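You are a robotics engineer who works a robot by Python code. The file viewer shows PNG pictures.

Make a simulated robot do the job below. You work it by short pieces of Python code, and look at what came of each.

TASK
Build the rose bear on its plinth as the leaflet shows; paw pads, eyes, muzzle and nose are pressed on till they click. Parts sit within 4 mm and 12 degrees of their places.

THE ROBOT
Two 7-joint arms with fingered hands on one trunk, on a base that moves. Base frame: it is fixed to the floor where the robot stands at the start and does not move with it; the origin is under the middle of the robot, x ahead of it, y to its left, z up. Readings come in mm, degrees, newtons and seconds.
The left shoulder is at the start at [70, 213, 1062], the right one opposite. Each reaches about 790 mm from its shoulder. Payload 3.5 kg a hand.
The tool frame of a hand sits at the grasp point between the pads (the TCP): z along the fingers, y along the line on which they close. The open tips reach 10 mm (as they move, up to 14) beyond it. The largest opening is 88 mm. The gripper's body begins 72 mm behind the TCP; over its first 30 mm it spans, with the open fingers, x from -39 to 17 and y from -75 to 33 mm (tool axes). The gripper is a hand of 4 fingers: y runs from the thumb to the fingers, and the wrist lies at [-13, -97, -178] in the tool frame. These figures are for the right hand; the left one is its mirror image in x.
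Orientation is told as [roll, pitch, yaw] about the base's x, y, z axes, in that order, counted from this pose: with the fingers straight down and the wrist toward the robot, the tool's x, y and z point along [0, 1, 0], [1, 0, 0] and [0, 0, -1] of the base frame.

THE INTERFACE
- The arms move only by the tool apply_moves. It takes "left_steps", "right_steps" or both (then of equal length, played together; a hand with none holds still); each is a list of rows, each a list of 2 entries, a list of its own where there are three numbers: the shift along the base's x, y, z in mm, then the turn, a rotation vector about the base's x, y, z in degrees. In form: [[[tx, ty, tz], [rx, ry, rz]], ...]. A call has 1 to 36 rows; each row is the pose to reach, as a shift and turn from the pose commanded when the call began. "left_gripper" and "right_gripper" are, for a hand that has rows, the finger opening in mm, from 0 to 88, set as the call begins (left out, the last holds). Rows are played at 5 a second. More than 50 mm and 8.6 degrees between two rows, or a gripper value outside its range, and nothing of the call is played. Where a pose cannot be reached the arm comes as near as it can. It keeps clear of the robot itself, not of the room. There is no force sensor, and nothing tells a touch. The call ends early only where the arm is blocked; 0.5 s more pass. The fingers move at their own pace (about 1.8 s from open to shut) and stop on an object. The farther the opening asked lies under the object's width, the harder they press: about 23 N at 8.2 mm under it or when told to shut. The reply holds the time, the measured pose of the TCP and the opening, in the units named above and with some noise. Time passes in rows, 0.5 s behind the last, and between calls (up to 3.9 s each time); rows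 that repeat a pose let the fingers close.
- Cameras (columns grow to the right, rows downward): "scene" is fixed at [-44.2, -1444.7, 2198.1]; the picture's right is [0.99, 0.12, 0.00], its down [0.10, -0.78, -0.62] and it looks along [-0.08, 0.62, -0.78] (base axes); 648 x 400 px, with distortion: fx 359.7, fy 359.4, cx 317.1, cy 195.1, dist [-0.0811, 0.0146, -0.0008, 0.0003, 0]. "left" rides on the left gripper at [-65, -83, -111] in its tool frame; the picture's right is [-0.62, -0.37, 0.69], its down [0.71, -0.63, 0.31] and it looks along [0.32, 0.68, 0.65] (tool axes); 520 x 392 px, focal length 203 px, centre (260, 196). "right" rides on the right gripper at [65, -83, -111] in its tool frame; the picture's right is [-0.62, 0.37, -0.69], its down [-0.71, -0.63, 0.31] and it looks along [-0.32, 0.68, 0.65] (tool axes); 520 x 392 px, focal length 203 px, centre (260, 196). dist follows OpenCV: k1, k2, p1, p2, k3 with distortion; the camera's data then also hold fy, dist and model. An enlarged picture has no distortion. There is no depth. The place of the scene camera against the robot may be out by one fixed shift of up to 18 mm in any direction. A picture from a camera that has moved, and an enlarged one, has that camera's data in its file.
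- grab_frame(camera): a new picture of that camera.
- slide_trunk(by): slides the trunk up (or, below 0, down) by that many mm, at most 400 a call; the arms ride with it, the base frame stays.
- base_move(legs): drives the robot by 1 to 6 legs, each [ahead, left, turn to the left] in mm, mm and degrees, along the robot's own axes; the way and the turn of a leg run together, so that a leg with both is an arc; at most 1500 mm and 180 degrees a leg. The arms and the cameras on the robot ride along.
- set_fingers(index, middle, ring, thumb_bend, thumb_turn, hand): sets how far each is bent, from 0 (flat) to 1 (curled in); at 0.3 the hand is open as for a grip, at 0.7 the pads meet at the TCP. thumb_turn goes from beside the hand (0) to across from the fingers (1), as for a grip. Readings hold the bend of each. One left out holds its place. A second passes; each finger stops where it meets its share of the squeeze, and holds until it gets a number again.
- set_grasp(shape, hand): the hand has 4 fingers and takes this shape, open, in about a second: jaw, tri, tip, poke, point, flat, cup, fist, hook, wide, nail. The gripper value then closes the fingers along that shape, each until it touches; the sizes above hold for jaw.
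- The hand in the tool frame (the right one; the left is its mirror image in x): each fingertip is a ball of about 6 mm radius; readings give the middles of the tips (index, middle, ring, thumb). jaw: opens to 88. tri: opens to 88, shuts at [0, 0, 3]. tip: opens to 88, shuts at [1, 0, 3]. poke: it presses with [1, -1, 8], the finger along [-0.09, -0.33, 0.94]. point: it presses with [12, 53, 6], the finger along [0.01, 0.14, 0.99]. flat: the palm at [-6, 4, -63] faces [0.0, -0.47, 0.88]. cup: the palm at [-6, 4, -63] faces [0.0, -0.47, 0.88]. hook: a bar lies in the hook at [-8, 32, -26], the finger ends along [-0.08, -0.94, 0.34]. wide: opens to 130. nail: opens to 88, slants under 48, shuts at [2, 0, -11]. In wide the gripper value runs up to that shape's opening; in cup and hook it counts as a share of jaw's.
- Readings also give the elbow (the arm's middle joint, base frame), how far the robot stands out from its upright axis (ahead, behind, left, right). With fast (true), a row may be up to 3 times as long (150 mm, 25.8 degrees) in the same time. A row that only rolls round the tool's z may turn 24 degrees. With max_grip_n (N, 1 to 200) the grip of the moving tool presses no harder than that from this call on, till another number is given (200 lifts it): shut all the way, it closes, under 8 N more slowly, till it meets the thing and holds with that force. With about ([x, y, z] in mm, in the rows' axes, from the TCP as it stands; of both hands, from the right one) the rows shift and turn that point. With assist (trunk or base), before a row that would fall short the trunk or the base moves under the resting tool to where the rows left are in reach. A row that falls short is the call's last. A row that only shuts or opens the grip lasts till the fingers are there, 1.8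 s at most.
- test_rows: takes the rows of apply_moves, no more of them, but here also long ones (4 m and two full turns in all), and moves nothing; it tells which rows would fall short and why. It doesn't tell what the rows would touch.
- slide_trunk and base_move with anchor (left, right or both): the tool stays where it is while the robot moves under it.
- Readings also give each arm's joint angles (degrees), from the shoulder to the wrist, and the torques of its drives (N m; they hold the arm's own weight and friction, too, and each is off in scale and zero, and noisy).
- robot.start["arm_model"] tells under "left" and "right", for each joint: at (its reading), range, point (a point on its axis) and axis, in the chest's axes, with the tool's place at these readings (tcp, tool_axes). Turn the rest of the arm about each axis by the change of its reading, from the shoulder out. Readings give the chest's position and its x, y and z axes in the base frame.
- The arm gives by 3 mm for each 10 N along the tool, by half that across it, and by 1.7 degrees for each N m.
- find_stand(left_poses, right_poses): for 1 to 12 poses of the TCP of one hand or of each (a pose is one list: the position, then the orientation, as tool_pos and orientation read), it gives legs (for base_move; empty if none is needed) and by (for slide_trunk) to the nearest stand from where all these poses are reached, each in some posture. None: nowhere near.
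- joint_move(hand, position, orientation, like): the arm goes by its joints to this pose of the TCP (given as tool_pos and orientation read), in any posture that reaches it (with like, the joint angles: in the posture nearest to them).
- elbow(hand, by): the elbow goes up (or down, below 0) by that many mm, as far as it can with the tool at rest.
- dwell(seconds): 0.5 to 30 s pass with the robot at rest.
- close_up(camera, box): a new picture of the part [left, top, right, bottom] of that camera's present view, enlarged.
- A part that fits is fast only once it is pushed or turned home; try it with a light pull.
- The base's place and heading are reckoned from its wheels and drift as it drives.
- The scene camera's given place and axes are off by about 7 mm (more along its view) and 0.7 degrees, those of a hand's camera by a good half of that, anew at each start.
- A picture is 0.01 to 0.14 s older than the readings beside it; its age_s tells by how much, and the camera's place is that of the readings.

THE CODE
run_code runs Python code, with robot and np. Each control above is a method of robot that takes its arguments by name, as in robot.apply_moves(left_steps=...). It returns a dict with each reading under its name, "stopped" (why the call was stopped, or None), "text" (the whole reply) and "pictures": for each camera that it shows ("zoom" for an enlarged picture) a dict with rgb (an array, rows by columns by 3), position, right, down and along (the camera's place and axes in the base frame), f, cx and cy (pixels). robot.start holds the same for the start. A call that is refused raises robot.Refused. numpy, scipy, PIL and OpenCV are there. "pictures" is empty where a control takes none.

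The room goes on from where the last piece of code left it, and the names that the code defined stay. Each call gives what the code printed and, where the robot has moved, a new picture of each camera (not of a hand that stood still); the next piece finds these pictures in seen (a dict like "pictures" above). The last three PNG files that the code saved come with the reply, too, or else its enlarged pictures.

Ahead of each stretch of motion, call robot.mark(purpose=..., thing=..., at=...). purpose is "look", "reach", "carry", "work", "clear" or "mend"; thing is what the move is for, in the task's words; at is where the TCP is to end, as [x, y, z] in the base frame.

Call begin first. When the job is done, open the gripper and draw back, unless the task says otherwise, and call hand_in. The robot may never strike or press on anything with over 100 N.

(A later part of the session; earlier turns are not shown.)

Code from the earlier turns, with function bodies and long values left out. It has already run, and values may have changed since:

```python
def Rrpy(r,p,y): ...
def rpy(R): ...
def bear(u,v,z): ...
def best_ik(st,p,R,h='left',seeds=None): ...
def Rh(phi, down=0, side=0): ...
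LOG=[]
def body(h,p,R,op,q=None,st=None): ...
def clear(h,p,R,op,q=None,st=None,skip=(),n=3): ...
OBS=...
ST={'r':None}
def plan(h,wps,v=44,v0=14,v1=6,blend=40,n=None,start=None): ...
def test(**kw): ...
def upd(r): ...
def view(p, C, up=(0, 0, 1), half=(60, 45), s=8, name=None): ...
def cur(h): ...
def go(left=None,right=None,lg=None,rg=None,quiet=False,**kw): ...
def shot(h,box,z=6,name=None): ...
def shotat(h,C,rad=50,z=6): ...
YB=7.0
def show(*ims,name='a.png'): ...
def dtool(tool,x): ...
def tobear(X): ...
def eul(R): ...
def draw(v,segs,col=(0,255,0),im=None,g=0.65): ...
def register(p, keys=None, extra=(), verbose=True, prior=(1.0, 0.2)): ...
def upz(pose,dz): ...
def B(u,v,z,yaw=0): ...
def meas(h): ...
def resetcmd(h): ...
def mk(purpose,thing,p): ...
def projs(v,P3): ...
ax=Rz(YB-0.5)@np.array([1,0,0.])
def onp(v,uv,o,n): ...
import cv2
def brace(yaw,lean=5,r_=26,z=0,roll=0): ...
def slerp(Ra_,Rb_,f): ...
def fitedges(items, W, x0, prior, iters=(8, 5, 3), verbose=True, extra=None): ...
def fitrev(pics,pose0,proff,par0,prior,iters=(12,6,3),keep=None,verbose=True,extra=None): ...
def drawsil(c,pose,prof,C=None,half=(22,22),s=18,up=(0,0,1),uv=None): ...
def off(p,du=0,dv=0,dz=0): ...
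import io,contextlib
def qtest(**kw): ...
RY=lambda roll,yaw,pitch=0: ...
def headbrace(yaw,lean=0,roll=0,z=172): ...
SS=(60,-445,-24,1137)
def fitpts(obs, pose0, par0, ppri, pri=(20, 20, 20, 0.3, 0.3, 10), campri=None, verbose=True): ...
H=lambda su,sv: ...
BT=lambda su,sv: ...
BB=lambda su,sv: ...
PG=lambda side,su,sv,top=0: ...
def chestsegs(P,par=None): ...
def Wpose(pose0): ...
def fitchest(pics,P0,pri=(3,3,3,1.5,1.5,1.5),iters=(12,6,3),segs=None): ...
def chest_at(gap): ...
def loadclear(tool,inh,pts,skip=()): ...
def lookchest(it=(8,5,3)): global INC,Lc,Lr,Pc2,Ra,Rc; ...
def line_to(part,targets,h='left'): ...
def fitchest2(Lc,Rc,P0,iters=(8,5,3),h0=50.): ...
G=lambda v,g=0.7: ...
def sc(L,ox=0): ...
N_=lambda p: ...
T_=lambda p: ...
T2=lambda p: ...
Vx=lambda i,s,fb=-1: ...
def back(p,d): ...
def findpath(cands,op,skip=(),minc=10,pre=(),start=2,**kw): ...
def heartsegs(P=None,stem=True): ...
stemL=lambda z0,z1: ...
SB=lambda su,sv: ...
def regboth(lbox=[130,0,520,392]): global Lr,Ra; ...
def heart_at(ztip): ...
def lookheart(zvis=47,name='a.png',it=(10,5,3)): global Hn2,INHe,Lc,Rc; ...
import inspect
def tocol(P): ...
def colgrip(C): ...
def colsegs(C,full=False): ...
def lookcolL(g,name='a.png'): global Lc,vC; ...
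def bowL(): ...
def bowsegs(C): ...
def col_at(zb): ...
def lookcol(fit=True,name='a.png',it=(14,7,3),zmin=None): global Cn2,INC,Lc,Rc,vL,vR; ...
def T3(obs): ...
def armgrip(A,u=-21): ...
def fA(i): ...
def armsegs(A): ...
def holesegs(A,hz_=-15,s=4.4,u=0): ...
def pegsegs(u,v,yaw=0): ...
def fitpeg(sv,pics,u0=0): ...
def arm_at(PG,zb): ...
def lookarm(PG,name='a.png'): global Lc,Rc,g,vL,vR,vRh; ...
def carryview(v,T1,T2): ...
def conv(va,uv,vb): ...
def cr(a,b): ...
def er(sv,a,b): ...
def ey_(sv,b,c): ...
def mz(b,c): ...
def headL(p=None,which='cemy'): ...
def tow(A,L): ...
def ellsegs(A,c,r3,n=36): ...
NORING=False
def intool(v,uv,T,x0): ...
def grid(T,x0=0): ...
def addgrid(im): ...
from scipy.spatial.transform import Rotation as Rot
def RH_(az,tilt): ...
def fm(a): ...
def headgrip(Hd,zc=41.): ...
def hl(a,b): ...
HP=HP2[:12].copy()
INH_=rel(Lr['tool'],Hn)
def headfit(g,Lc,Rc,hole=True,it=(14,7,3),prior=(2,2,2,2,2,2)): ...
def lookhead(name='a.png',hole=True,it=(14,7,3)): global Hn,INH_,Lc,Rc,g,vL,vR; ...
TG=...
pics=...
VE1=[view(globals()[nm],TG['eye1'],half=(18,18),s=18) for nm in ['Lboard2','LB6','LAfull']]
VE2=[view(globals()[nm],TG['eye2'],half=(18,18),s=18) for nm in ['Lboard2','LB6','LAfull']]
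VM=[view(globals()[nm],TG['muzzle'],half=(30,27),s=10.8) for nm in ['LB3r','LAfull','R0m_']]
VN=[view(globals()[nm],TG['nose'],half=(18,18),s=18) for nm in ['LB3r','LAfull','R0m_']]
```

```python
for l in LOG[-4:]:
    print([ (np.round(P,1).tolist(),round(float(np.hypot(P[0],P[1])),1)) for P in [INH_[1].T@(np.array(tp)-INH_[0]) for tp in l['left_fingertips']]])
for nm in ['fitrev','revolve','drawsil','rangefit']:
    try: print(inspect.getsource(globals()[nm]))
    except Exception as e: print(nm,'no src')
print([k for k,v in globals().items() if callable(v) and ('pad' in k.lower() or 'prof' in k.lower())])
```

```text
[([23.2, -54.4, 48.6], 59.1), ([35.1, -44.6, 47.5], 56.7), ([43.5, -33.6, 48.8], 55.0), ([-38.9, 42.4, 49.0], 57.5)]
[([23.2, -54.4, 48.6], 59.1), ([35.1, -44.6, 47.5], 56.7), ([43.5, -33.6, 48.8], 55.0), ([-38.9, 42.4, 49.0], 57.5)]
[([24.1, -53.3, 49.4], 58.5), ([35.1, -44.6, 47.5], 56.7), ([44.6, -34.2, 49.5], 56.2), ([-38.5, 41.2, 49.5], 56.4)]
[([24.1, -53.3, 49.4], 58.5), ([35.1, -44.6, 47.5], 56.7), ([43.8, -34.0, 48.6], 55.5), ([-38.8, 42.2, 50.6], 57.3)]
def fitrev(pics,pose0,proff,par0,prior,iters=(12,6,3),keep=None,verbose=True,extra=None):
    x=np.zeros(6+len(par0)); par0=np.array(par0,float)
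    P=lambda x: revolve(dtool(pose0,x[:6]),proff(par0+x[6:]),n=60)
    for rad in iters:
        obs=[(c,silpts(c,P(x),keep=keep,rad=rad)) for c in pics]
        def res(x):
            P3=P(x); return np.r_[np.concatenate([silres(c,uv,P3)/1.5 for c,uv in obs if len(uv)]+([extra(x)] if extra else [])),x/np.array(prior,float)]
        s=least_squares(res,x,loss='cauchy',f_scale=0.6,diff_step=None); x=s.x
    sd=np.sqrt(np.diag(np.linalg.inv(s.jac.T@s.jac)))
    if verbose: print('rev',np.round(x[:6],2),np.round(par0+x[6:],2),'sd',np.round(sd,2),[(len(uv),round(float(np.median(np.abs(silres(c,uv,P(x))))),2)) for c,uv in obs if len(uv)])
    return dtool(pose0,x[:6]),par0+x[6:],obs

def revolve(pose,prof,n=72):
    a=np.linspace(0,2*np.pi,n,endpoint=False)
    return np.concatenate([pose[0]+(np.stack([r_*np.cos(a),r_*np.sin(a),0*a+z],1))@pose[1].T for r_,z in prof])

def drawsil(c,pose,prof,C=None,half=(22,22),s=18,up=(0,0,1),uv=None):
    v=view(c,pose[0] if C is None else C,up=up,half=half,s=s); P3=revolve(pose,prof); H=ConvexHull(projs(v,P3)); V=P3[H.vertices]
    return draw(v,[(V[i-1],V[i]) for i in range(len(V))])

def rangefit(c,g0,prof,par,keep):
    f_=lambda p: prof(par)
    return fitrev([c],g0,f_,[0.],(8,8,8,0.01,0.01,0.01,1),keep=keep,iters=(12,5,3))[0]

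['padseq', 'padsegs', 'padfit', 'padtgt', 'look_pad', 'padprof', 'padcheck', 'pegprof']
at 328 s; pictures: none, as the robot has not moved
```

```python
def capprof(p): return [(p[0],0),(p[0],p[1]),(p[0]*0.68,p[1]+p[2]*0.72),(0.01,p[1]+p[2])]
EYE={}
for k,nms in (('eye2',['Lboard2','LB6','LAfull','LB3r']),('eye1',['Lboard2','LB6','LAfull','LB3r'])):
    for nm in nms:
        v=view(globals()[nm],TG[k],half=(18,18),s=18); im=cv2.cvtColor(v['rgb'],cv2.COLOR_RGB2HSV)
        m=((v['rgb'][...,2].astype(int)-v['rgb'][...,0]>-8)&(v['rgb'].max(2)>3)).astype(np.uint8); m=cv2.morphologyEx(m,cv2.MORPH_OPEN,np.ones((5,5)))
        cs=max(cv2.findContours(m,cv2.RETR_EXTERNAL,cv2.CHAIN_APPROX_NONE)[0],key=cv2.contourArea); x,y,w,h=cv2.boundingRect(cs)
        P=onp(v,(x+w/2,y+h/2),np.array([0,0,804.]),np.array([0,0,1.])); print(k,nm,np.round(P,1),round(w/18,1))
```

```text
eye2 Lboard2 [492.9 -64.3 804. ] 14.7
eye2 LB6 [492.8 -67.8 804. ] 14.7
eye2 LAfull [491.9 -69.3 804. ] 14.6
eye2 LB3r [491.6 -66.8 804. ] 14.6
eye1 Lboard2 [485.7  -3.9 804. ] 14.6
eye1 LB6 [485.3  -7.  804. ] 14.7
eye1 LAfull [484.7  -8.3 804. ] 14.6
eye1 LB3r [484.4  -6.9 804. ] 14.3
at 328 s; pictures: none, as the robot has not moved
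```

```python
E2=np.array([491.8,-67.8,797.5]); E1=np.array([484.6,-7.6,797.5])
for yaw in (-115,-95,-75,-55,-30):
    R=Rrpy([0,0,yaw]) if True else None
    print(yaw,fm(best_ik(SS,E2+[0,0,7],R)),fm(best_ik(SS,E1+[0,0,7],R)),fm(best_ik(SS,np.array([505,-145,807.]),R)),fm(best_ik(SS,np.array([510,-226,807.]),R)))
for phi in (90,100,110,120):
    print(phi,[fm(best_ik(SS,bear(u,v,z),Rh(phi,0))) for u,v,z in ((-45,-21,178),(-45,21,178),(-45,0,147.5),(-110,0,147.5))])
def brace(yaw,u=54.3,v=0,z=165):
    R=RY(0,yaw); return (bear(u,v,z)-R@np.array([4.5,49.5,2.2]),R)
for yaw in (35,45,55,65):
    b=brace(yaw); print(yaw,tobear(b[0]),tobear(b[0]+b[1]@np.array([65,-83,-111])),fm(best_ik(SS,b[0],b[1],h='right')),fm(best_ik(SS,b[0]+[0,0,70],b[1],h='right')))
```

```text
Traceback (most recent call last):
  File "code269", line 3, in <module>
    R=Rrpy([0,0,yaw]) if True else None
      ~~~~^^^^^^^^^^^
TypeError: Rrpy() missing 2 required positional arguments: 'p' and 'y'
at 328 s; pictures: none, as the robot has not moved
```

```python
for yaw in (-115,-95,-75,-55,-30):
    R=Rrpy(0,0,yaw)
    print(yaw,fm(best_ik(SS,E2+[0,0,7],R)),fm(best_ik(SS,E1+[0,0,7],R)),fm(best_ik(SS,np.array([505,-145,807.]),R)),fm(best_ik(SS,np.array([510,-226,807.]),R)))
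for phi in (90,100,110,120):
    print(phi,[fm(best_ik(SS,bear(u,v,z),Rh(phi,0))) for u,v,z in ((-45,-21,178),(-45,21,178),(-45,0,147.5),(-110,0,147.5))])
def brace(yaw,u=54.3,v=0,z=165):
    R=RY(0,yaw); return (bear(u,v,z)-R@np.array([4.5,49.5,2.2]),R)
for yaw in (35,45,55,65):
    b=brace(yaw); print(yaw,tobear(b[0]),tobear(b[0]+b[1]@np.array([65,-83,-111])),fm(best_ik(SS,b[0],b[1],h='right')),fm(best_ik(SS,b[0]+[0,0,70],b[1],h='right')))
print(robot.start['arm_model']['left']['range'])
```

```text
-115 (30.2, [139, 60, -45, 85, -25, -61, -142]) (31.7, [138, 67, -49, 71, -32, -69, -140]) (29.1, [141, 55, -35, 96, -13, -52, -142]) (27.4, [143, 59, -17, 105, 8, -43, -143])
-95 (26.3, [144, 62, -55, 87, -39, -51, -121]) (21.6, [148, 70, -60, 73, -44, -61, -118]) (26.6, [143, 55, -45, 100, -30, -41, -122]) (24.7, [145, 55, -31, 110, -14, -32, -122])
-75 (26.1, [144, 61, -62, 92, -51, -37, -104]) (22.4, [148, 69, -69, 77, -58, -45, -98]) (27.9, [142, 53, -53, 106, -42, -27, -106]) (26.4, [144, 51, -39, 116, -29, -17, -106])
-55 (27.1, [143, 59, -67, 100, -56, -21, -92]) (21.5, [146, 67, -74, 85, -63, -28, -86]) (28.7, [141, 52, -57, 113, -48, -11, -94]) (20.6, [142, 49, -43, 123, -37, 0, -93])
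-30 (26.5, [142, 56, -70, 110, -57, -1, -79]) (21.4, [143, 62, -77, 97, -63, -8, -74]) (21.5, [140, 50, -58, 123, -50, 10, -80]) (12.5, [131, 41, -44, 131, -49, 24, -75])
90 [(13.5, [105, -10, 50, 90, 57, 75, -80]), (5.8, [104, -7, 50, 97, 78, 79, -60]), (14.0, [101, -9, 47, 92, 61, 80, -75]), (-1, None)]
100 [(14.3, [107, -9, 51, 91, 56, 68, -91]), (15.8, [109, -6, 50, 100, 68, 71, -76]), (14.9, [104, -8, 48, 93, 58, 72, -86]), (-1, None)]
110 [(31.7, [73, 13, 81, 95, -32, 75, 140]), (16.0, [112, -7, 50, 101, 65, 62, -86]), (35.8, [72, 14, 73, 96, -43, 74, 136]), (21.0, [84, 2, 53, 100, -63, 90, 136])]
120 [(25.0, [71, 13, 92, 95, -6, 79, 147]), (23.3, [72, 20, 89, 105, -6, 81, 149]), (29.3, [71, 16, 83, 97, -18, 78, 143]), (25.2, [76, 8, 70, 103, -35, 90, 139])]
35 [ 16.33 -32.08 167.2 ] [-88.94 -26.44 278.2 ] (17.5, [102, -6, 19, 26, -23, -53, -37]) (17.6, [107, -5, 26, 24, -14, -62, -42])
45 [ 22.48 -38.18 167.2 ] [-82.17 -50.91 278.2 ] (-1, None) (-1, None)
55 [ 29.59 -43.13 167.2 ] [-71.26 -73.84 278.2 ] (-1, None) (-1, None)
65 [ 37.46 -46.76 167.2 ] [-56.53 -94.52 278.2 ] (-1, None) (-1, None)
[[-66.0, 170.0], [-23.0, 147.0], [-147.0, 147.0], [2.0, 144.0], [-84.0, 84.0], [-115.0, 115.0], [-172.0, 172.0]]
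at 328 s; pictures: none, as the robot has not moved
```

```python
c0=cur('left')
def route(yaw,phi,E=E2,v=-21,z=178):
    Rp=Rrpy(0,0,yaw); Rq=Rh(phi,0); pk=(E+[0,0,7],Rp)
    return [upz(c0,65),(np.array([560,-330,1010.]),slerp(c0[1],Rp,.6)),upz(pk,50),pk,upz(pk,60),(np.array([520,-330,950.]),slerp(Rp,Rq,.45)),(bear(-105,v+70,z+5),slerp(Rp,Rq,.9)),(bear(-90,v,z),Rq),(bear(-40,v,z),Rq)]
for yaw in (-115,-85,-55,-20,8):
    for phi in (100,110,120):
        print(yaw,phi,round(np.degrees(np.linalg.norm(Rot.from_matrix(Rrpy(0,0,yaw).T@Rh(phi,0)).as_rotvec()))),qtest(left=route(yaw,phi)))
def brace(yaw,lean=0,side=0,u=54.3,v=0,z=165):
    R=RY(0,yaw)@Rot.from_euler('xy',[-lean,side],degrees=True).as_matrix(); return (bear(u,v,z)-R@np.array([4.5,49.5,2.2]),R)
for yaw,lean,side in ((38,0,0),(40,0,0),(40,5,0),(45,5,0),(45,0,10),(45,0,-10),(45,-5,-15),(45,-5,15)):
    b=brace(yaw,lean,side); print(yaw,lean,side,tobear(b[0]+b[1]@np.array([0,-50,1.])),tobear(b[0]+b[1]@np.array([65,-83,-111])),fm(best_ik(SS,b[0],b[1],h='right')))
```

```text
-115 100 92 (False, 'test: left hand would fall short: row 6, 7, 8, 9 (row 6: joint 4 at its end (1 is at the shoulder); short by 1')
-115 110 90 (False, 'test: left hand would fall short: row 6, 7, 8, 9 (row 6: joint 4 at its end (1 is at the shoulder); short by 9')
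-115 120 90 (False, 'test: left hand would fall short: row 6, 7, 8, 9 (row 6: joint 4 at its end (1 is at the shoulder); short by 6')
-85 100 90 (False, 'test: left hand would fall short: row 6, 7, 8, 9 (row 6: joint 4 at its end (1 is at the shoulder); short by 5')
-85 110 92 (False, 'test: left hand would fall short: row 6, 7, 8, 9 (row 6: joint 4 at its end (1 is at the shoulder); short by 5')
-85 120 94 (False, 'test: left hand would fall short: row 6, 7, 8, 9 (row 6: joint 4 at its end (1 is at the shoulder); short by 5')
-55 100 97 (False, 'test: left hand would fall short: row 6, 7, 8, 9 (row 6: joint 4 at its end (1 is at the shoulder); short by 1')
-55 110 100 (False, 'test: left hand would fall short: row 6, 7, 8, 9 (row 6: joint 4 at its end (1 is at the shoulder); short by 1')
-55 120 104 (False, 'test: left hand would fall short: row 6, 7, 8, 9 (row 6: joint 4 at its end (1 is at the shoulder); short by 1')
-20 100 112 (False, 'test: left hand would fall short: row 6, 7, 8, 9 (row 6: joint 4 at its end (1 is at the shoulder); short by 1')
-20 110 117 (False, 'test: left hand would fall short: row 6, 7, 8, 9 (row 6: joint 4 at its end (1 is at the shoulder); short by 1')
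-20 120 123 (False, 'test: left hand would fall short: row 6, 7, 8, 9 (row 6: joint 4 at its end (1 is at the shoulder); short by 1')
8 100 128 (False, 'test: left hand would fall short: row 6, 7, 8, 9 (row 6: joint 4 at its end (1 is at the shoulder); short by 2')
8 110 134 (False, 'test: left hand would fall short: row 6, 7, 8, 9 (row 6: joint 4 at its end (1 is at the shoulder); short by 2')
8 120 140 (False, 'test: left hand would fall short: row 6, 7, 8, 9 (row 6: joint 4 at its end (1 is at the shoulder); short by 2')
38 0 0 [-21.34 -64.8  166.2 ] [-87.36 -33.9  278.2 ] (17.3, [99, -6, 28, 22, -10, -59, -52])
40 0 0 [-19.03 -67.4  166.2 ] [-86.09 -38.82 278.2 ] (9.2, [95, -9, 33, 11, 0, -66, -63])
40 5 0 [-18.82 -67.23 157.52] [-93.26 -44.84 266.22] (20.3, [99, -3, 29, 24, -17, -56, -51])
45 5 0 [-12.68 -73.35 157.52] [-88.79 -57.53 266.22] (-1, None)
45 0 10 [-12.78 -73.64 165.4 ] [-67.62 -65.46 286.99] (-1, None)
45 0 -10 [-13.07 -73.34 166.96] [-95.42 -37.66 265.97] (16.7, [103, -6, 12, 27, -31, -48, -42])
45 -5 -15 [-14.45 -71.28 175.7 ] [-96.13 -22.28 269.42] (16.0, [112, -7, 20, 43, -9, -42, -61])
45 -5 15 [-10.84 -74.89 173.37] [-50.63 -67.79 300.74] (-1, None)
at 328 s; pictures: scene
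```

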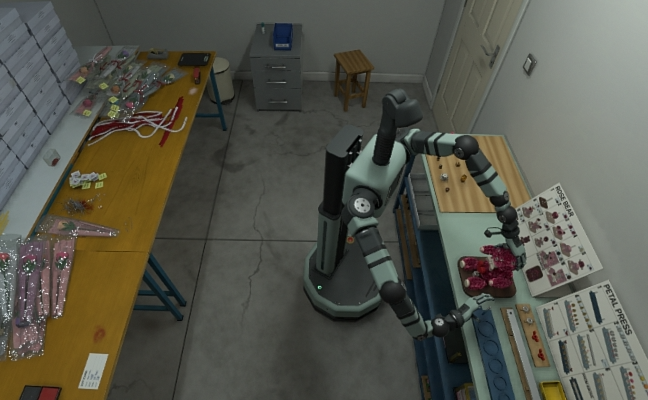

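```python
def route(yaw,phi,E=E2,v=-21,z=178,xm=640):
    Rp=Rrpy(0,0,yaw); Rq=Rh(phi,0); pk=(E+[0,0,7],Rp)
    return [upz(c0,65),(np.array([600,-330,1010.]),slerp(c0[1],Rp,.6)),upz(pk,50),pk,upz(pk,60),(np.array([xm,-300,930.]),slerp(Rp,Rq,.35)),(bear(-80,v+130,z),slerp(Rp,Rq,.8)),(bear(-80,v,z),Rq),(bear(-40,v,z),Rq)]
for yaw in (-115,-85,-55,-20,8):
    for phi in (100,110,120):
        b=io.StringIO()
        with contextlib.redirect_stdout(b): ok=test(left=route(yaw,phi))
        print(yaw,phi,ok,b.getvalue()[:260].strip() if not ok else '')
```

```text
-115 100 False test: left hand would fall short: row 8 (row 8: the arm would meet the robot's body; short by 130.0 mm and 19.0 degrees; another posture of the arm reaches the last pose; with assist the robot looks for a place from which the rows are in reach)
-115 110 False test: left hand would fall short: row 7 (row 7: the arm would meet the robot's body; short by 12.0 mm and 2.0 degrees; another posture of the arm reaches the last pose; with assist the robot looks for a place from which the rows are in reach)
-115 120 False test: left hand would fall short: row 7 (row 7: the arm would meet the robot's body; short by 11.0 mm and 1.0 degrees; another posture of the arm reaches the last pose; with assist the robot looks for a place from which the rows are in reach)
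-85 100 True 
-85 110 True 
-85 120 True 
-55 100 True 
-55 110 True 
-55 120 True 
-20 100 False test: left hand would fall short: row 7, 8 (row 7: the arm would meet the robot's body; short by 59.0 mm and 10.0 degrees; another posture of the arm reaches the last pose; with assist the robot looks for a place from which the rows are in reach)
-20 110 True 
-20 120 True 
8 100 False test: left hand would fall short: row 7, 8, 9 (row 7: the arm would meet the robot's body; short by 123.0 mm and 24.0 degrees; another posture of the arm reaches the last pose; with assist the robot looks for a place from which the rows are in reach)
8 110 False test: left hand would fall short: row 7, 8, 9 (row 7: the arm would meet the robot's body; short by 160.0 mm and 34.0 degrees; another posture of the arm reaches the last pose; with assist the robot looks for a place from which the rows are in reach)
8 120 False test: left hand would fall short: row 7 (row 7: the arm would meet the robot's body; short by 160.0 mm and 35.0 degrees; another posture of the arm reaches the last pose; with assist the robot looks for a place from which the rows are in reach)
at 328 s; pictures: scene
```

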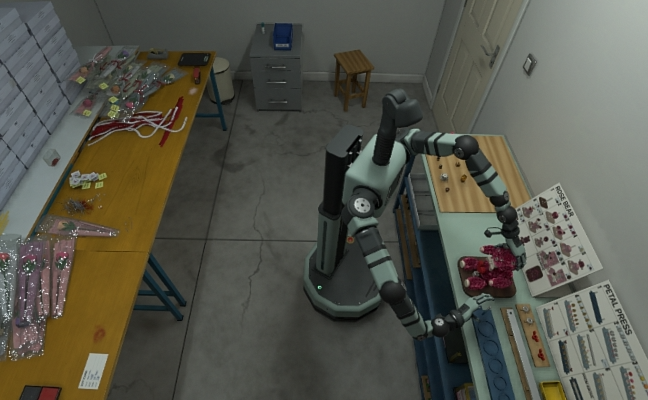

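```python
HEADB=B(0.3,0.6,119.4)
OBS['head']=('ell',bear(0.3,0.6,161.5),(48.2,54.3,47),YB)
for k,(v_,z_) in {'earsL':(40,190),'earsR':(-39.4,190)}.items(): OBS[k]=('box',bear(0,v_,z_),(6,6,4.6),YB)
OBS['eye1']=('cyl',(484.6,-7.6),7.5,785.5,807); OBS['eye2']=('cyl',(491.8,-67.8),7.5,785.5,807)
def mutual(pl,opl,pr,opr):
    global NORING
    A,ra=body('left',pl[0],pl[1],opl)[:2]; nr=NORING; NORING=False
    Bb,rb=body('right',pr[0],pr[1],opr)[:2]; NORING=nr
    A,Bb,ra,rb=map(np.array,(A,Bb,ra,rb)); d=np.linalg.norm(A[:,None]-Bb[None],axis=2)-ra[:,None]-rb[None]; i,j=np.unravel_index(d.argmin(),d.shape)
    return round(float(d.min()),1),int(i),int(j)
BR=brace(42,0,-8,u=57); print(fm(best_ik(SS,BR[0],BR[1],h='right')),clear('right',*BR,88,n=4))
NORING=True
for v_,z_ in ((-21,178),(21,178),(0,147.5)): print(mutual((bear(-44,v_,z_),Rh(115,0)),20,BR,88),clear('left',bear(-44,v_,z_),Rh(115,0),18,n=3))
NORING=False
c0=off(cur('left'),0,0,-1); cR=cur('right'); Rp=Rrpy(0,0,-70); preE=(E2+[0,0,52],Rp)
pl=[c0]+plan('left',[upz(c0,62),(np.array([625,-520,1015.]),slerp(c0[1],Rp,.3)),(np.array([520,-180,905.]),Rp),preE],v=44,v0=10,v1=8,blend=45,start=c0)
pr=plan('right',[(bear(-10,-150,185),slerp(cR[1],BR[1],.75)),off(BR,7,-45,10),BR],n=len(pl)-5,blend=40)
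pr=[cR]*5+list(pr); print(len(pl),len(pr))
print([clear('left',*p,128,n=1)[0][:2] for p in pl]); print([clear('right',*p,88,n=1)[0][:2] for p in pr]); print([mutual(a,128,b,88)[0] for a,b in zip(pl,pr)])
print(qtest(left=pl,right=pr))
```

```text
(16.5, [103, -7, 13, 27, -29, -49, -41]) [(2.4, 'head', 0), (5.5, 'earsR', 20), (45.8, 'post', 0), (46.7, 'earsL', 2)]
(23.8, 6, 19) [(-6.7, 'head', 18), (29.1, 'earsR', 6), (33.3, 'bow', 1)]
(54.9, 15, 27) [(-12.1, 'head', 0), (28.5, 'earsL', 18), (31.2, 'bow', 1)]
(47.7, 6, 18) [(-11.1, 'head', 18), (0.7, 'bow', 1), (9.6, 'collar', 1)]
22 22
[(-3.6, 'head'), (3.1, 'head'), (16.1, 'head'), (40.7, 'head'), (31.6, 'head'), (25.4, 'head'), (35.7, 'earsL'), (54.5, 'earsL'), (85.8, 'earsL'), (117.9, 'head'), (131.6, 'pad1'), (130.8, 'pad1'), (133.5, 'pad1'), (135.1, 'nose'), (119.1, 'muzzle'), (103.6, 'muzzle'), (90.2, 'muzzle'), (81.3, 'crown'), (56.8, 'crown'), (44.6, 'muzzle'), (38.5, 'muzzle'), (35.2, 'muzzle')]
[(26.7, 'press'), (26.7, 'press'), (26.7, 'press'), (26.7, 'press'), (26.7, 'press'), (29.9, 'press'), (35.6, 'press'), (41.3, 'presspin'), (36.4, 'presspin'), (35.9, 'presspin'), (40.1, 'presspin'), (48.2, 'presspin'), (58.7, 'presspin'), (59.5, 'head'), (54.9, 'head'), (45.0, 'head'), (32.1, 'head'), (23.0, 'head'), (12.3, 'head'), (5.4, 'head'), (3.1, 'head'), (2.4, 'head')]
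[147.4, 150.0, 156.3, 171.5, 192.7, 211.9, 233.0, 251.5, 272.1, 295.2, 323.1, 354.7, 389.3, 426.1, 460.7, 489.7, 512.7, 533.3, 548.8, 557.3, 562.4, 565.7]
(True, 'test: every row is in reach')
at 328 s; pictures: scene
```

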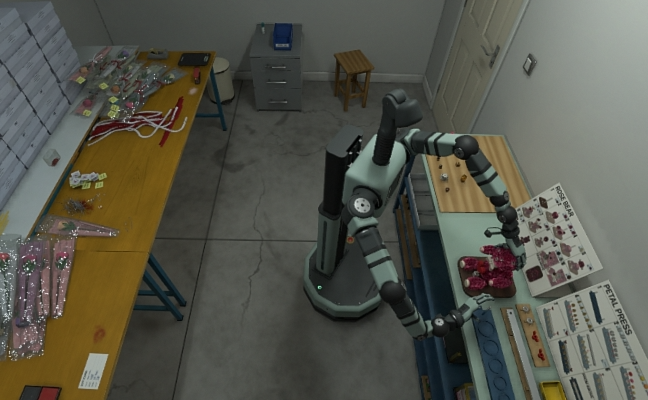

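```python
BR0=off(BR,4,-8,0)
pr=[cR]*5+list(plan('right',[(bear(-10,-150,185),slerp(cR[1],BR[1],.75)),off(BR,8,-50,10),BR0],n=len(pl)-5,blend=40))
print(min(clear('right',*p,88,n=1)[0] for p in pr),clear('right',*BR0,88,n=3),qtest(left=pl,right=pr))
mk('carry','head',c0[0]); go(left=[c0])
mk('reach','eye',E2+[0,0,7]); go(left=pl,right=pr,lg=130)
upd(robot.set_grasp(shape='tri',hand='left')); NORING=True
RB=shot('right',[100,60,420,392],z=5); LE=shotat('left',E2+[0,0,5],22)
vB=view(RB,bear(-15,0,175),up=ax,half=(75,65),s=6.5); vE=view(LE,E2+[0,0,4],half=(20,20),s=18)
show(draw(vB,tow(HEADB,headL())),drawsil(LE,(E2,np.eye(3)),capprof([7.35,6.8,3]),C=E2+[0,0,4],half=(20,20)))
```

```text
(6.8, 'head', 0) [(6.8, 'head', 0), (13.0, 'earsR', 20), (49.5, 'armR', 18)] (False, 'test: right hand would fall short: row 19 (row 19: the arm is stretched; short by 8.0 mm and 1.0 degrees; anot')
t 328.4 left [ 654.   -693.46  963.5 ] [2.2, -2.1, -49.7] err [1.73 0.2  0.92] [ 0.21 -0.1   0.27] open 104.3 q [129, -13, 9, 76, -5, -13, -7] chest 1139.6
t 334.5 left [ 504.91 -108.34  869.4 ] [0.0, 0.1, -70.4] err [ 13.11 -40.54  19.9 ] [ 0.09  0.03 -0.14] open 130.1 q [153, 48, -68, 106, -50, -33, -99] chest 1139.4
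t 334.5 right [ 688.16 -771.5   972.7 ] [-9.1, -1.4, 47.2] err [  3.07 -46.18   8.41] [ 0.29 -1.76  0.13] open 87.9 q [97, -4, 32, 14, -4, -61, -70] chest 1139.4
['right hand out of reach, approached as far as the arm can: row 19 (row 19: the arm is stretched; short by 17.0 mm and 2.0 degrees)']
at 335 s; pictures: scene, right, left, a.png
```

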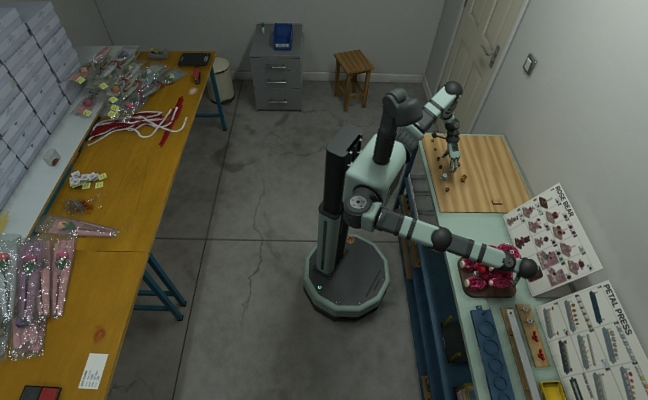

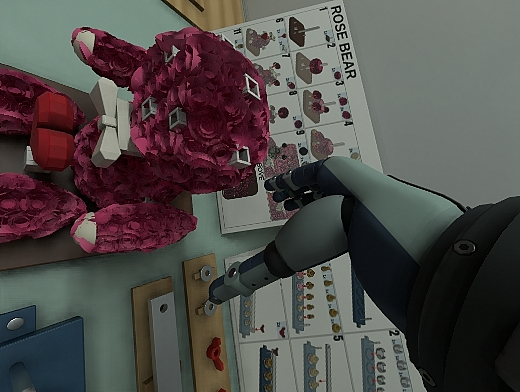

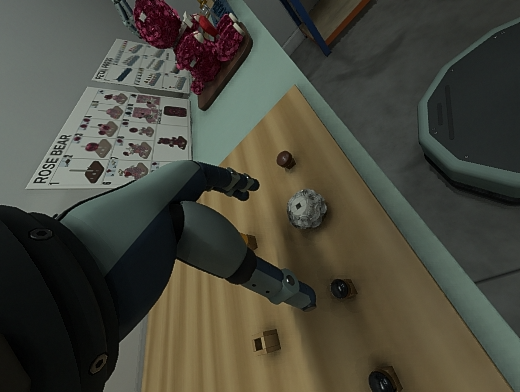

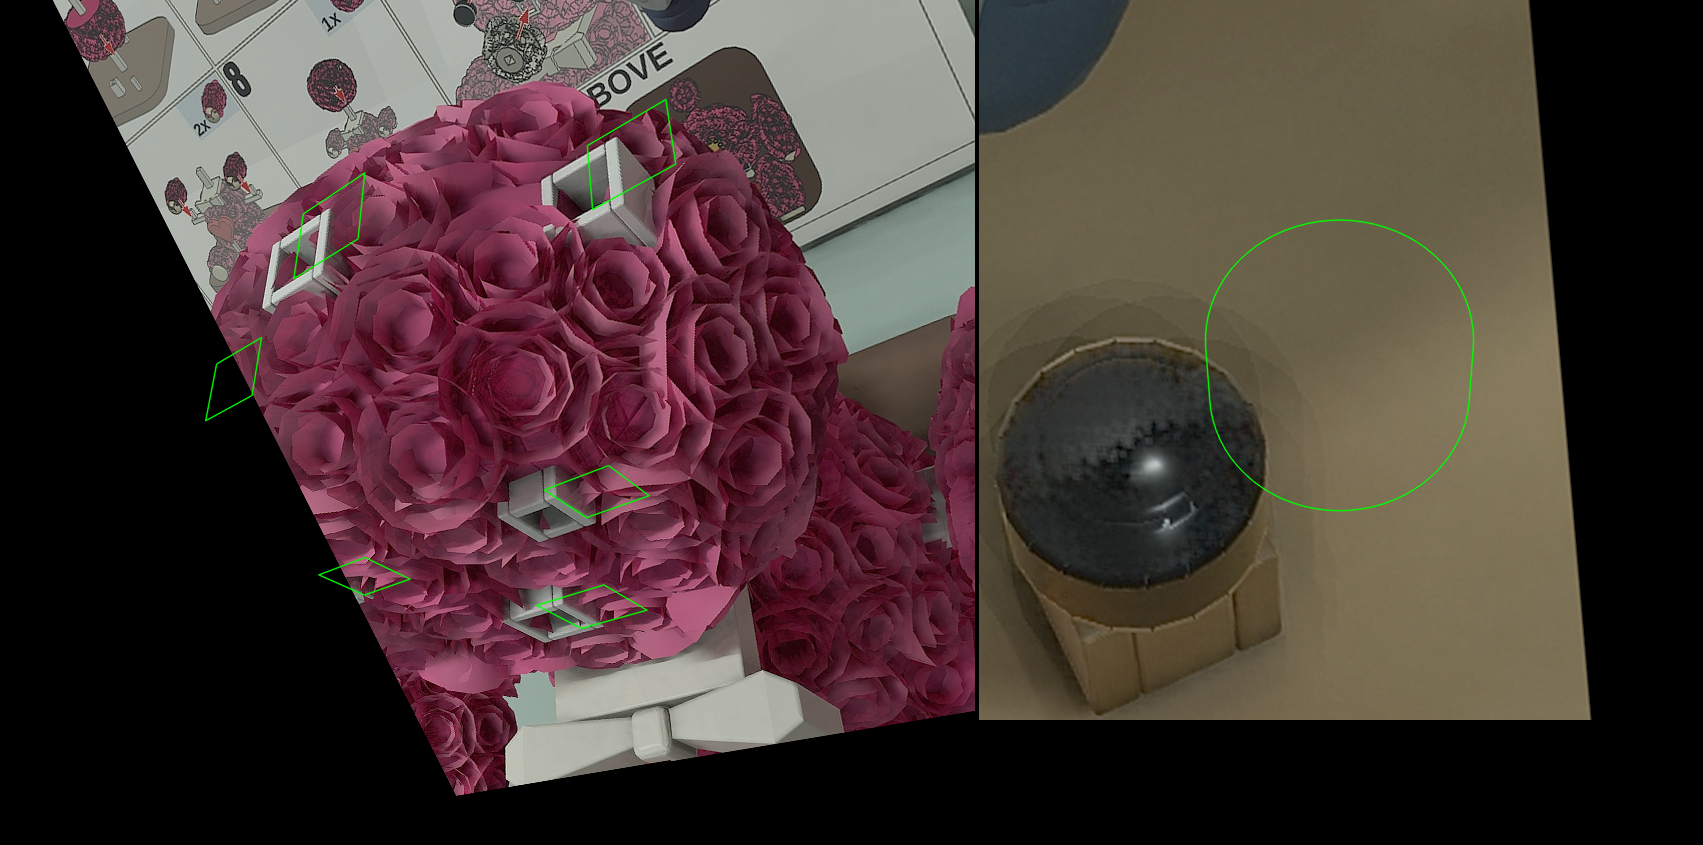

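```python
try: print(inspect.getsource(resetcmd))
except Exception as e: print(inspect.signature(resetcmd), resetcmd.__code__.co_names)
print(LOG[-2]['text'][-700:])
print(pl[18][0],pr[18][0],meas('left')[0],meas('right')[0])
```

```text
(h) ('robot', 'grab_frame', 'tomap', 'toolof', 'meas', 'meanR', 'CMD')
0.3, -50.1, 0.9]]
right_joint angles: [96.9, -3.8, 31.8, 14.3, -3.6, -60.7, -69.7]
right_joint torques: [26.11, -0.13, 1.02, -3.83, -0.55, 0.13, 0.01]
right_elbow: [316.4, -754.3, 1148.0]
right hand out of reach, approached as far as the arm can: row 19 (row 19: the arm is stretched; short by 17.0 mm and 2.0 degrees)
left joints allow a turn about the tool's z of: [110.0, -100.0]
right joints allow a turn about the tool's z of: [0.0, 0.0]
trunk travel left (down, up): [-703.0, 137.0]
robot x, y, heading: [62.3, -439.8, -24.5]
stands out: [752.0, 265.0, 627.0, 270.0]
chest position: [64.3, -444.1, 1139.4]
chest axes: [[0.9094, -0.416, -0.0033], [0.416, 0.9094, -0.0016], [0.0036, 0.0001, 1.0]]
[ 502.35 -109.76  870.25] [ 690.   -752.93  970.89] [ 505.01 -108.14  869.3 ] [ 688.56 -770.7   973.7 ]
at 335 s; pictures: none, as the robot has not moved
```

```python
resetcmd('left'); resetcmd('right'); print(cur('left')[0],rpy(cur('left')[1]),cur('right')[0],rpy(cur('right')[1]))
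RB=shot('right',[60,0,420,392],z=5); LE=shotat('left',E2+[0,0,5],22); print(RB['tool'][0],LE['tool'][0])
vB=view(RB,bear(-15,0,175),up=ax,half=(75,65),s=6.5); vE=view(LE,E2+[0,0,4],half=(20,20),s=18)
show(draw(vB,tow(HEADB,headL())),drawsil(LE,(E2,np.eye(3)),capprof([7.35,6.8,3]),C=E2+[0,0,4],half=(20,20)))
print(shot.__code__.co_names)
```

```text
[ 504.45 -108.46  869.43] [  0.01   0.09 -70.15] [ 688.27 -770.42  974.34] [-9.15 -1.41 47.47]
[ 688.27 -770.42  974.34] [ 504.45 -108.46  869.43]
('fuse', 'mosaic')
at 335 s; pictures: a.png
```

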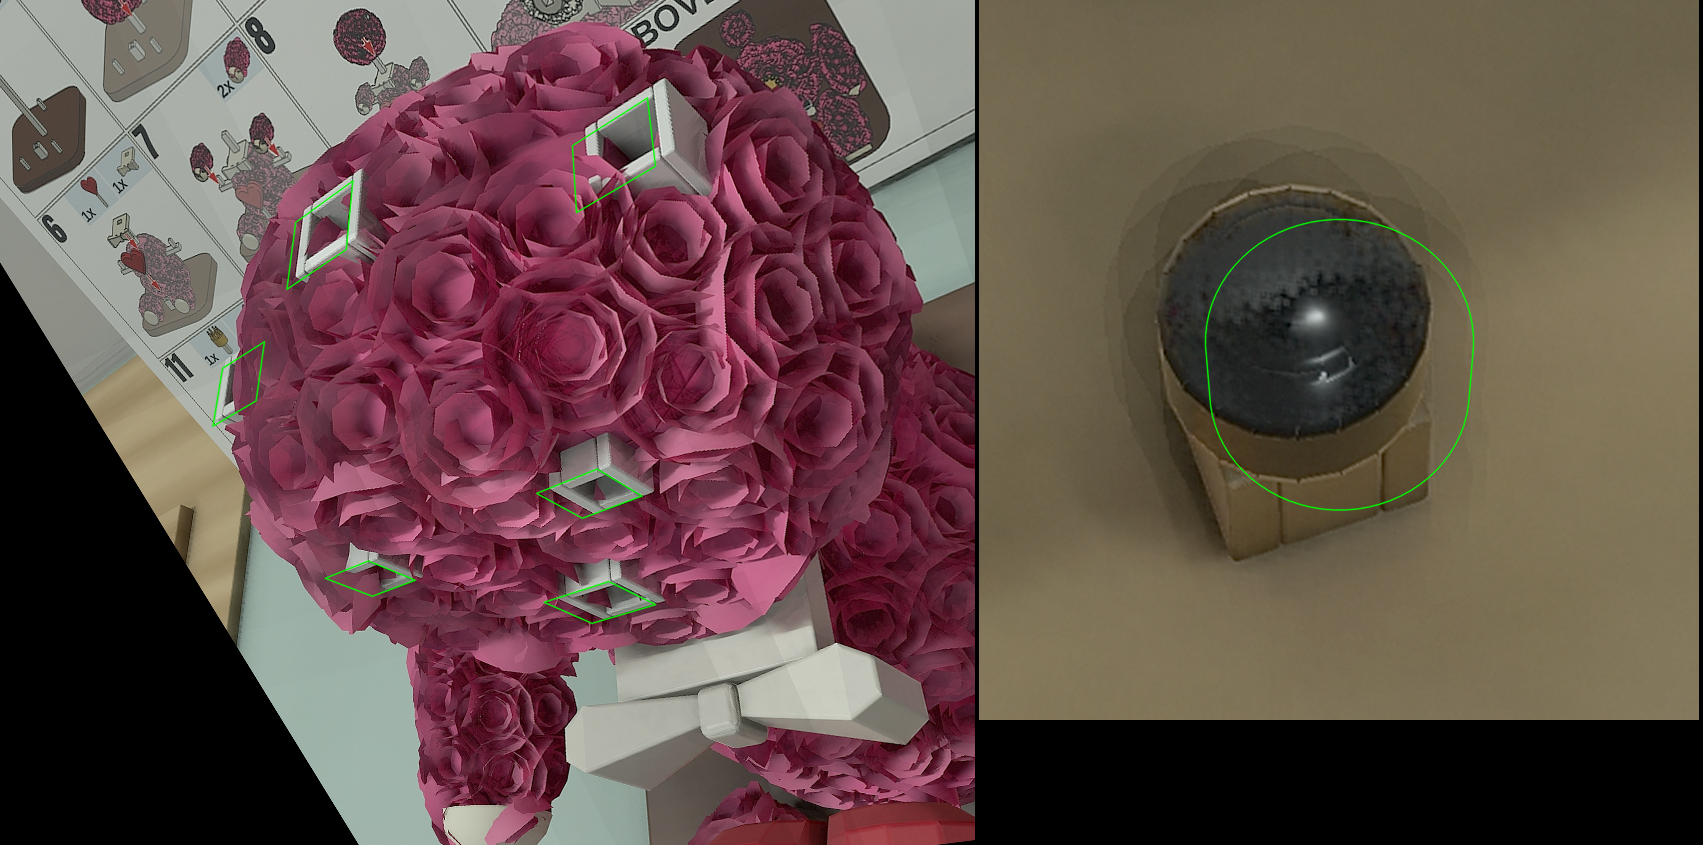

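```python
def sockedges(Hd,pic,which='cemy',skip=()):
    # silhouette edges of the sockets' mouths for this camera
    p=HP; Cc_=Hd[1].T@(np.array(pic['position'])-Hd[0]); L=[]; S_=[]
    if 'c' in which: S_.append(('c',np.array([0,0,p[0]]),2,p[1]))
    if 'e' in which: S_+=[('eL',np.array([0,p[2],p[3]]),2,p[4]),('eR',np.array([0,-p[2],p[3]]),2,p[4])]
    if 'y' in which: S_+=[('yL',np.array([p[5],p[6],p[7]]),0,p[8]),('yR',np.array([p[5],-p[6],p[7]]),0,p[8])]
    if 'm' in which: S_.append(('m',np.array([p[9],0,p[10]]),0,p[11]))
    E=np.eye(3)
    for nm,c,k,s in S_:
        n=E[2] if k==2 else -E[0]
        if nm in skip or (Cc_-c)@n<0.12*np.linalg.norm(Cc_-c): continue
        for i in range(3):
            if i==k: continue
            j=3-i-k
            for sg in(1,-1):
                m=c+sg*s*E[i]
                if (Cc_-m)@(sg*E[i])<0.03*np.linalg.norm(Cc_-m): L.append((m-0.8*s*E[j],m+0.8*s*E[j]))
    return L
ob=[(vB,1.5,[(cr(1,-1),(363,169)),(cr(-1,1),(297,278)),(er(-1,1,-1),(668,81)),(er(-1,-1,-1),(677,151)),(er(-1,1,1),(586,124)),(ey_(-1,1,1),(551,485)),(ey_(-1,-1,1),(611,460)),(ey_(-1,-1,-1),(654,485)),(ey_(-1,1,-1),(597,510)),(mz(-1,1),(619,573)),(mz(-1,-1),(662,597)),(mz(1,-1),(603,618)),(mz(1,1),(556,597)),(ey_(1,-1,-1),(417,578)),(ey_(1,-1,1),(372,554))])]
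Hr,_=fitpts(ob,HEADB,HP,[0.1]*12,pri=(3,3,3,0.7,0.7,0.7))
x=fitedges([(RB,sockedges(Hr,RB,skip=('eL','yL')))],Wpose(Hr),np.zeros(6),(1,1,1,.5,.5,.5),(5,3)); Hr=dtool(Hr,x); print(tobear(Hr[0]),eul(Hr[1]))
# eye: silhouette, helped by the known height
g0=(E2+[-0.0,3,0],np.eye(3))
r=fitrev([LE],g0,capprof,[7.4,6.8,3],(5,5,1.5,.01,.01,.01,.1,.4,.4),iters=(20,8,3)); Ep=r[0]; print(Ep[0])
for yaw,side in ((36,-8),(38,-10),(40,-12)):
    b=brace(yaw,0,side); b0=off(b,5,-6,0)
    rows=plan('right',[off(b,5,-35,4),b0],n=6,blend=20)
    print(yaw,side,fm(best_ik(SS,b[0],b[1],h='right')),tobear(b[0]+b[1]@np.array([65,-83,-111])),qtest(right=list(rows)+[b,off(b,-6,0,0)]),min(clear('right',*p,88,n=1)[0] for p in rows),clear('right',*b,88,n=2),clear('right',*off(b,-5,0,0),88,n=2),[mutual((bear(-44,v_,z_),Rh(115,0)),20,b,88)[0] for v_,z_ in ((-21,178),(21,178),(0,147.5))])
show(drawsil(LE,Ep,capprof(r[1]),C=E2+[0,0,4],half=(20,20)))
```

```text
pose [ 654.41 -685.62  916.99] [ 0.51 -0.06  5.38] sd [0.31 0.44 0.31 0.27 0.26 0.28]
par [ 90.21   6.25  39.51  75.16   6.16 -35.99  21.04  58.7    4.72 -36.35  27.97   6.23] sd [0.11 0.08 0.11 0.09 0.09 0.09 0.1  0.12 0.07 0.1  0.1  0.1 ] cam [-0.  0. -0.]
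res max 4.3 rms 1.41
fit [ 0.05 -1.12 -0.06 -0.81 -0.14 -0.86] sd [0.16 0.42 0.15 0.26 0.18 0.24] res [ 0.3  0.6  3.7 -0.4 -0.2 -0.3 -0.1  0. ]
[  0.08  -2.96 120.45] [-0.31 -0.13 -0.8 ]
rev [ 2.42 -0.96  0.03  0.   -0.   -0.  ] [7.4  6.53 3.  ] sd [0.58 0.13 1.39 0.01 0.01 0.01 0.08 0.46 0.4 ] [(45, 0.42)]
[494.22 -65.76 797.53]
36 -8 (18.9, [111, -4, 23, 46, -10, -40, -52]) [-97.37 -16.67 268.68] (True, 'test: every row is in reach') (5.0, 'head', 0) [(-0.3, 'head', 0), (4.7, 'earsR', 20)] [(-5.2, 'head', 0), (9.1, 'earsR', 20)] [11.7, 45.6, 36.6]
38 -10 (18.9, [112, -4, 22, 47, -10, -39, -55]) [-98.9  -19.13 265.97] (True, 'test: every row is in reach') (5.0, 'head', 0) [(-0.3, 'head', 0), (4.6, 'earsR', 20)] [(-5.3, 'head', 0), (8.7, 'earsR', 20)] [14.6, 46.4, 39.9]
40 -12 (18.9, [112, -4, 22, 47, -11, -37, -57]) [-100.37  -21.81  263.15] (True, 'test: every row is in reach') (5.0, 'head', 0) [(-0.3, 'head', 0), (4.7, 'earsR', 20)] [(-5.3, 'head', 0), (8.5, 'earsR', 20)] [17.5, 44.0, 43.2]
at 335 s; pictures: scene, a.png
```

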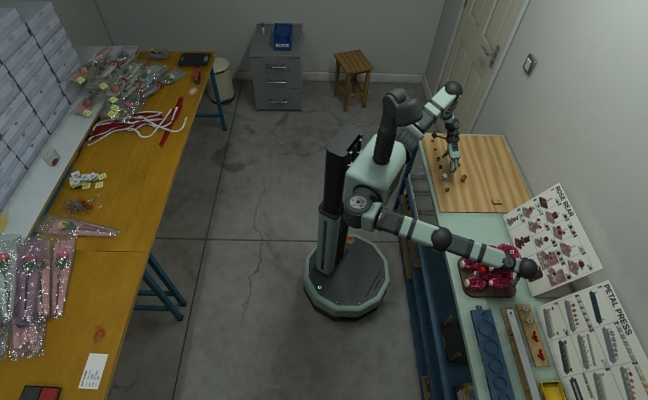

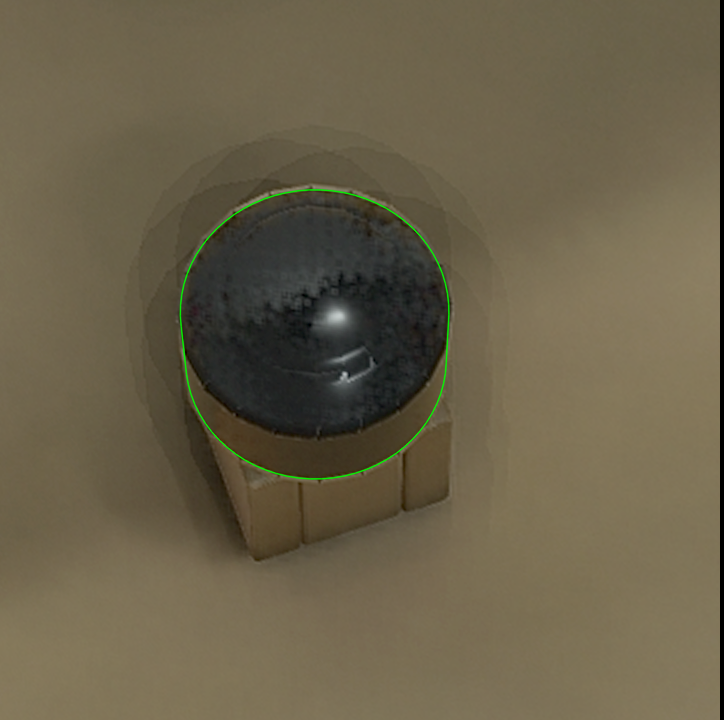

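```python
BR=brace(40,0,-12); BRc=off(BR,0,-2.5,1)
pr=plan('right',[off(BRc,5,-35,4),off(BRc,5,-5,0)],n=7,blend=20)
gE=(Ep[0]+[0,0,7.1],Rp); pre=upz(gE,20)
pl=plan('left',[upz(pre,12),pre],n=7,blend=15)
ok=qtest(left=pl,right=pr); print(ok,[clear('left',*p,60,n=1)[0][:2] for p in pl])
if ok[0]:
    mk('reach','eye',gE[0]); go(left=pl,right=pr,lg=30)
    LE2=shotat('left',Ep[0]+[0,0,5],22); print(ST['r']['left_fingertips'])
    RB=shot('right',[60,0,420,392],z=5); vB=view(RB,bear(-15,0,175),up=ax,half=(75,65),s=6.5)
    show(draw(vB,tow(Hr,headL())),drawsil(LE2,Ep,capprof([7.5,6.6,3]),C=Ep[0]+[0,0,4],half=(22,22)))
```

```text
(True, 'test: every row is in reach') [(38.8, 'muzzle'), (33.0, 'muzzle'), (23.3, 'muzzle'), (19.4, 'muzzle'), (18.1, 'muzzle'), (16.3, 'muzzle'), (15.8, 'muzzle')]
t 337.9 left [494.21 -65.78 824.9 ] [0.0, 0.1, -70.4] err [-0.01 -0.03  0.27] [ 0.09  0.03 -0.14] open 31.4 q [151, 58, -69, 96, -51, -35, -102] chest 1139.5
t 337.9 right [ 680.14 -723.54  964.6 ] [-11.9, 0.0, 44.7] err [-1.71  0.21 -0.97] [ 0.07  0.07 -0.36] open 86.4 q [111, -2, 32, 46, 2, -38, -69] chest 1139.5
[[-7.0, 20.7, 3.9], [6.3, 21.1, 3.2], [20.9, -5.7, -47.2], [-1.0, -21.6, 2.4]]
at 338 s; pictures: scene, right, left, a.png
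```

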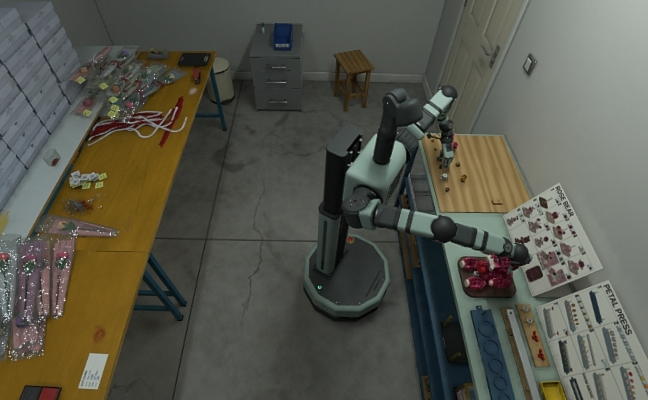

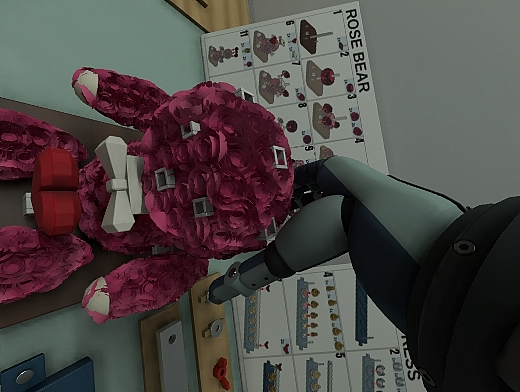

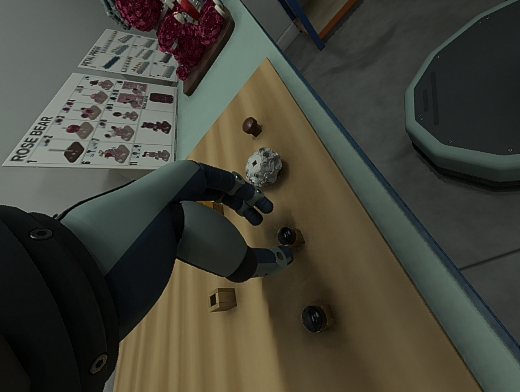

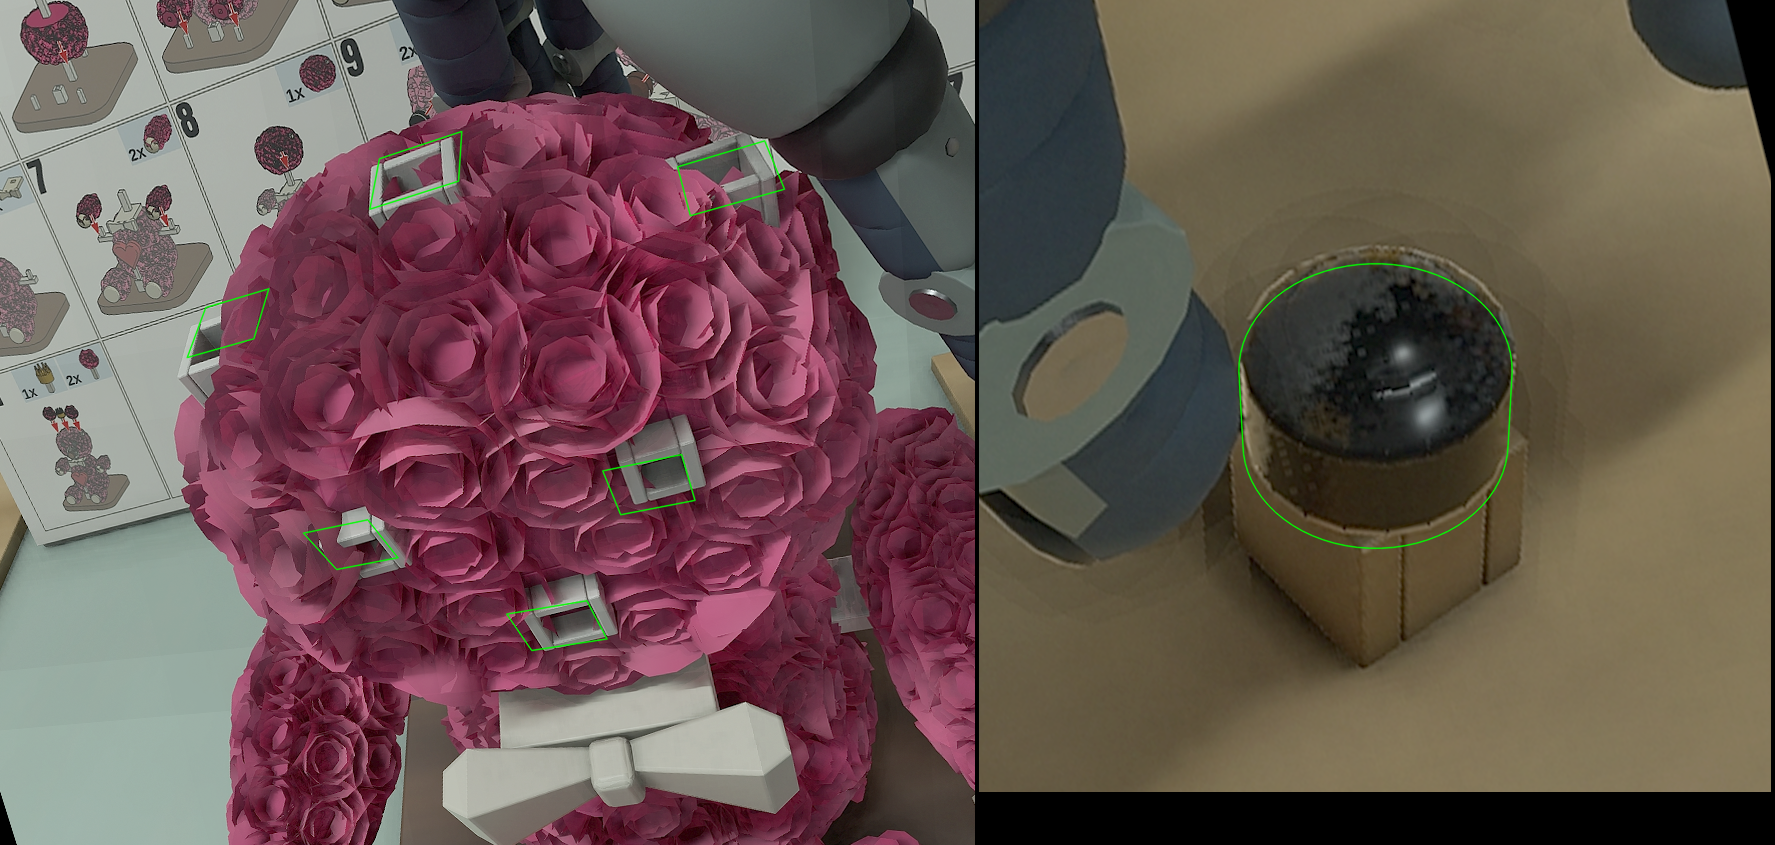

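```python
ob=[(vB,1.5,[(cr(1,-1),(455,137)),(cr(-1,1),(369,218)),(cr(1,1),(377,170)),(cr(-1,-1),(455,189)),(er(-1,1,-1),(752,135)),(er(-1,-1,-1),(776,177)),(er(-1,1,1),(667,159)),(er(1,-1,1),(179,379)),(er(1,1,1),(200,322)),(ey_(-1,-1,1),(698,448)),(ey_(-1,-1,-1),(707,487)),(ey_(-1,1,-1),(634,503)),(mz(-1,1),(603,600)),(mz(-1,-1),(619,637)),(mz(1,-1),(545,648)),(mz(1,1),(522,614)),(ey_(1,-1,-1),(410,566)),(ey_(1,-1,1),(383,531))])]
Hr,_=fitpts(ob,HEADB,HP,[0.1]*12,pri=(3,3,3,2,2,5)); print(tobear(Hr[0]),eul(Hr[1]))
for tp in ST['r']['right_fingertips']:
    P=Hr[1].T@(RB['tool'][0]+RB['tool'][1]@np.array(tp)-Hr[0]); print(np.round(P,1),round(float(np.hypot(P[0],P[1])),1))
print(ST['r']['right_bend'],ST['r']['right_fingertips'])
Rr=register(RB)
show(draw(view(Rr,bear(-25,0,160),up=ax,half=(85,75),s=6),tow(HEADB,headL())+bowsegs(col_at(111.35))+colsegs(col_at(111.35))))
r=fitrev([LE,LE2],Ep,capprof,[7.5,6.6,3],(3,3,3,.01,.01,.01,.05,.4,.4),iters=(12,5,3)); Ep2=r[0]; print(Ep2[0])
```

```text
pose [ 655.28 -686.46  916.44] [-0.72 -1.04  8.47] sd [0.43 0.32 0.23 0.23 0.36 0.26]
par [ 90.23   6.22  39.4   75.26   6.07 -35.94  21.03  58.59   4.75 -36.44  27.96   6.33] sd [0.1  0.08 0.09 0.1  0.07 0.09 0.08 0.1  0.08 0.1  0.1  0.08] cam [-0.  0. -0.]
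res max 3.0 rms 1.49
[  0.92  -2.75 119.95] [-0.72 -1.04  3.15]
[58.6 -6.1 45.3] 58.9
[ 67.9 -19.9  46.7] 70.7
[ 73.9 -29.5  52.4] 79.6
[-19.3 -71.2  47.7] 73.8
[0.29, 0.3, 0.3, 0.29, 0.97] [[6.0, 51.3, 1.5], [-10.6, 50.5, 3.2], [-22.8, 49.6, -0.3], [-0.3, -50.1, 0.9]]
reg right 351 d [-0.32  1.67 -0.06  0.02  0.03  0.13] rms 0.08 true-cmd [-1.29  1.86 -0.13] [ 0.16  0.1  -0.23]
rev [-0.92  0.23  2.79  0.   -0.   -0.  ] [7.48 5.39 3.  ] sd [0.15 0.08 0.31 0.01 0.01 0.01 0.07 0.33 0.4 ] [(45, 0.5), (44, 0.99)]
[493.3  -65.52 800.32]
at 338 s; pictures: a.png
```

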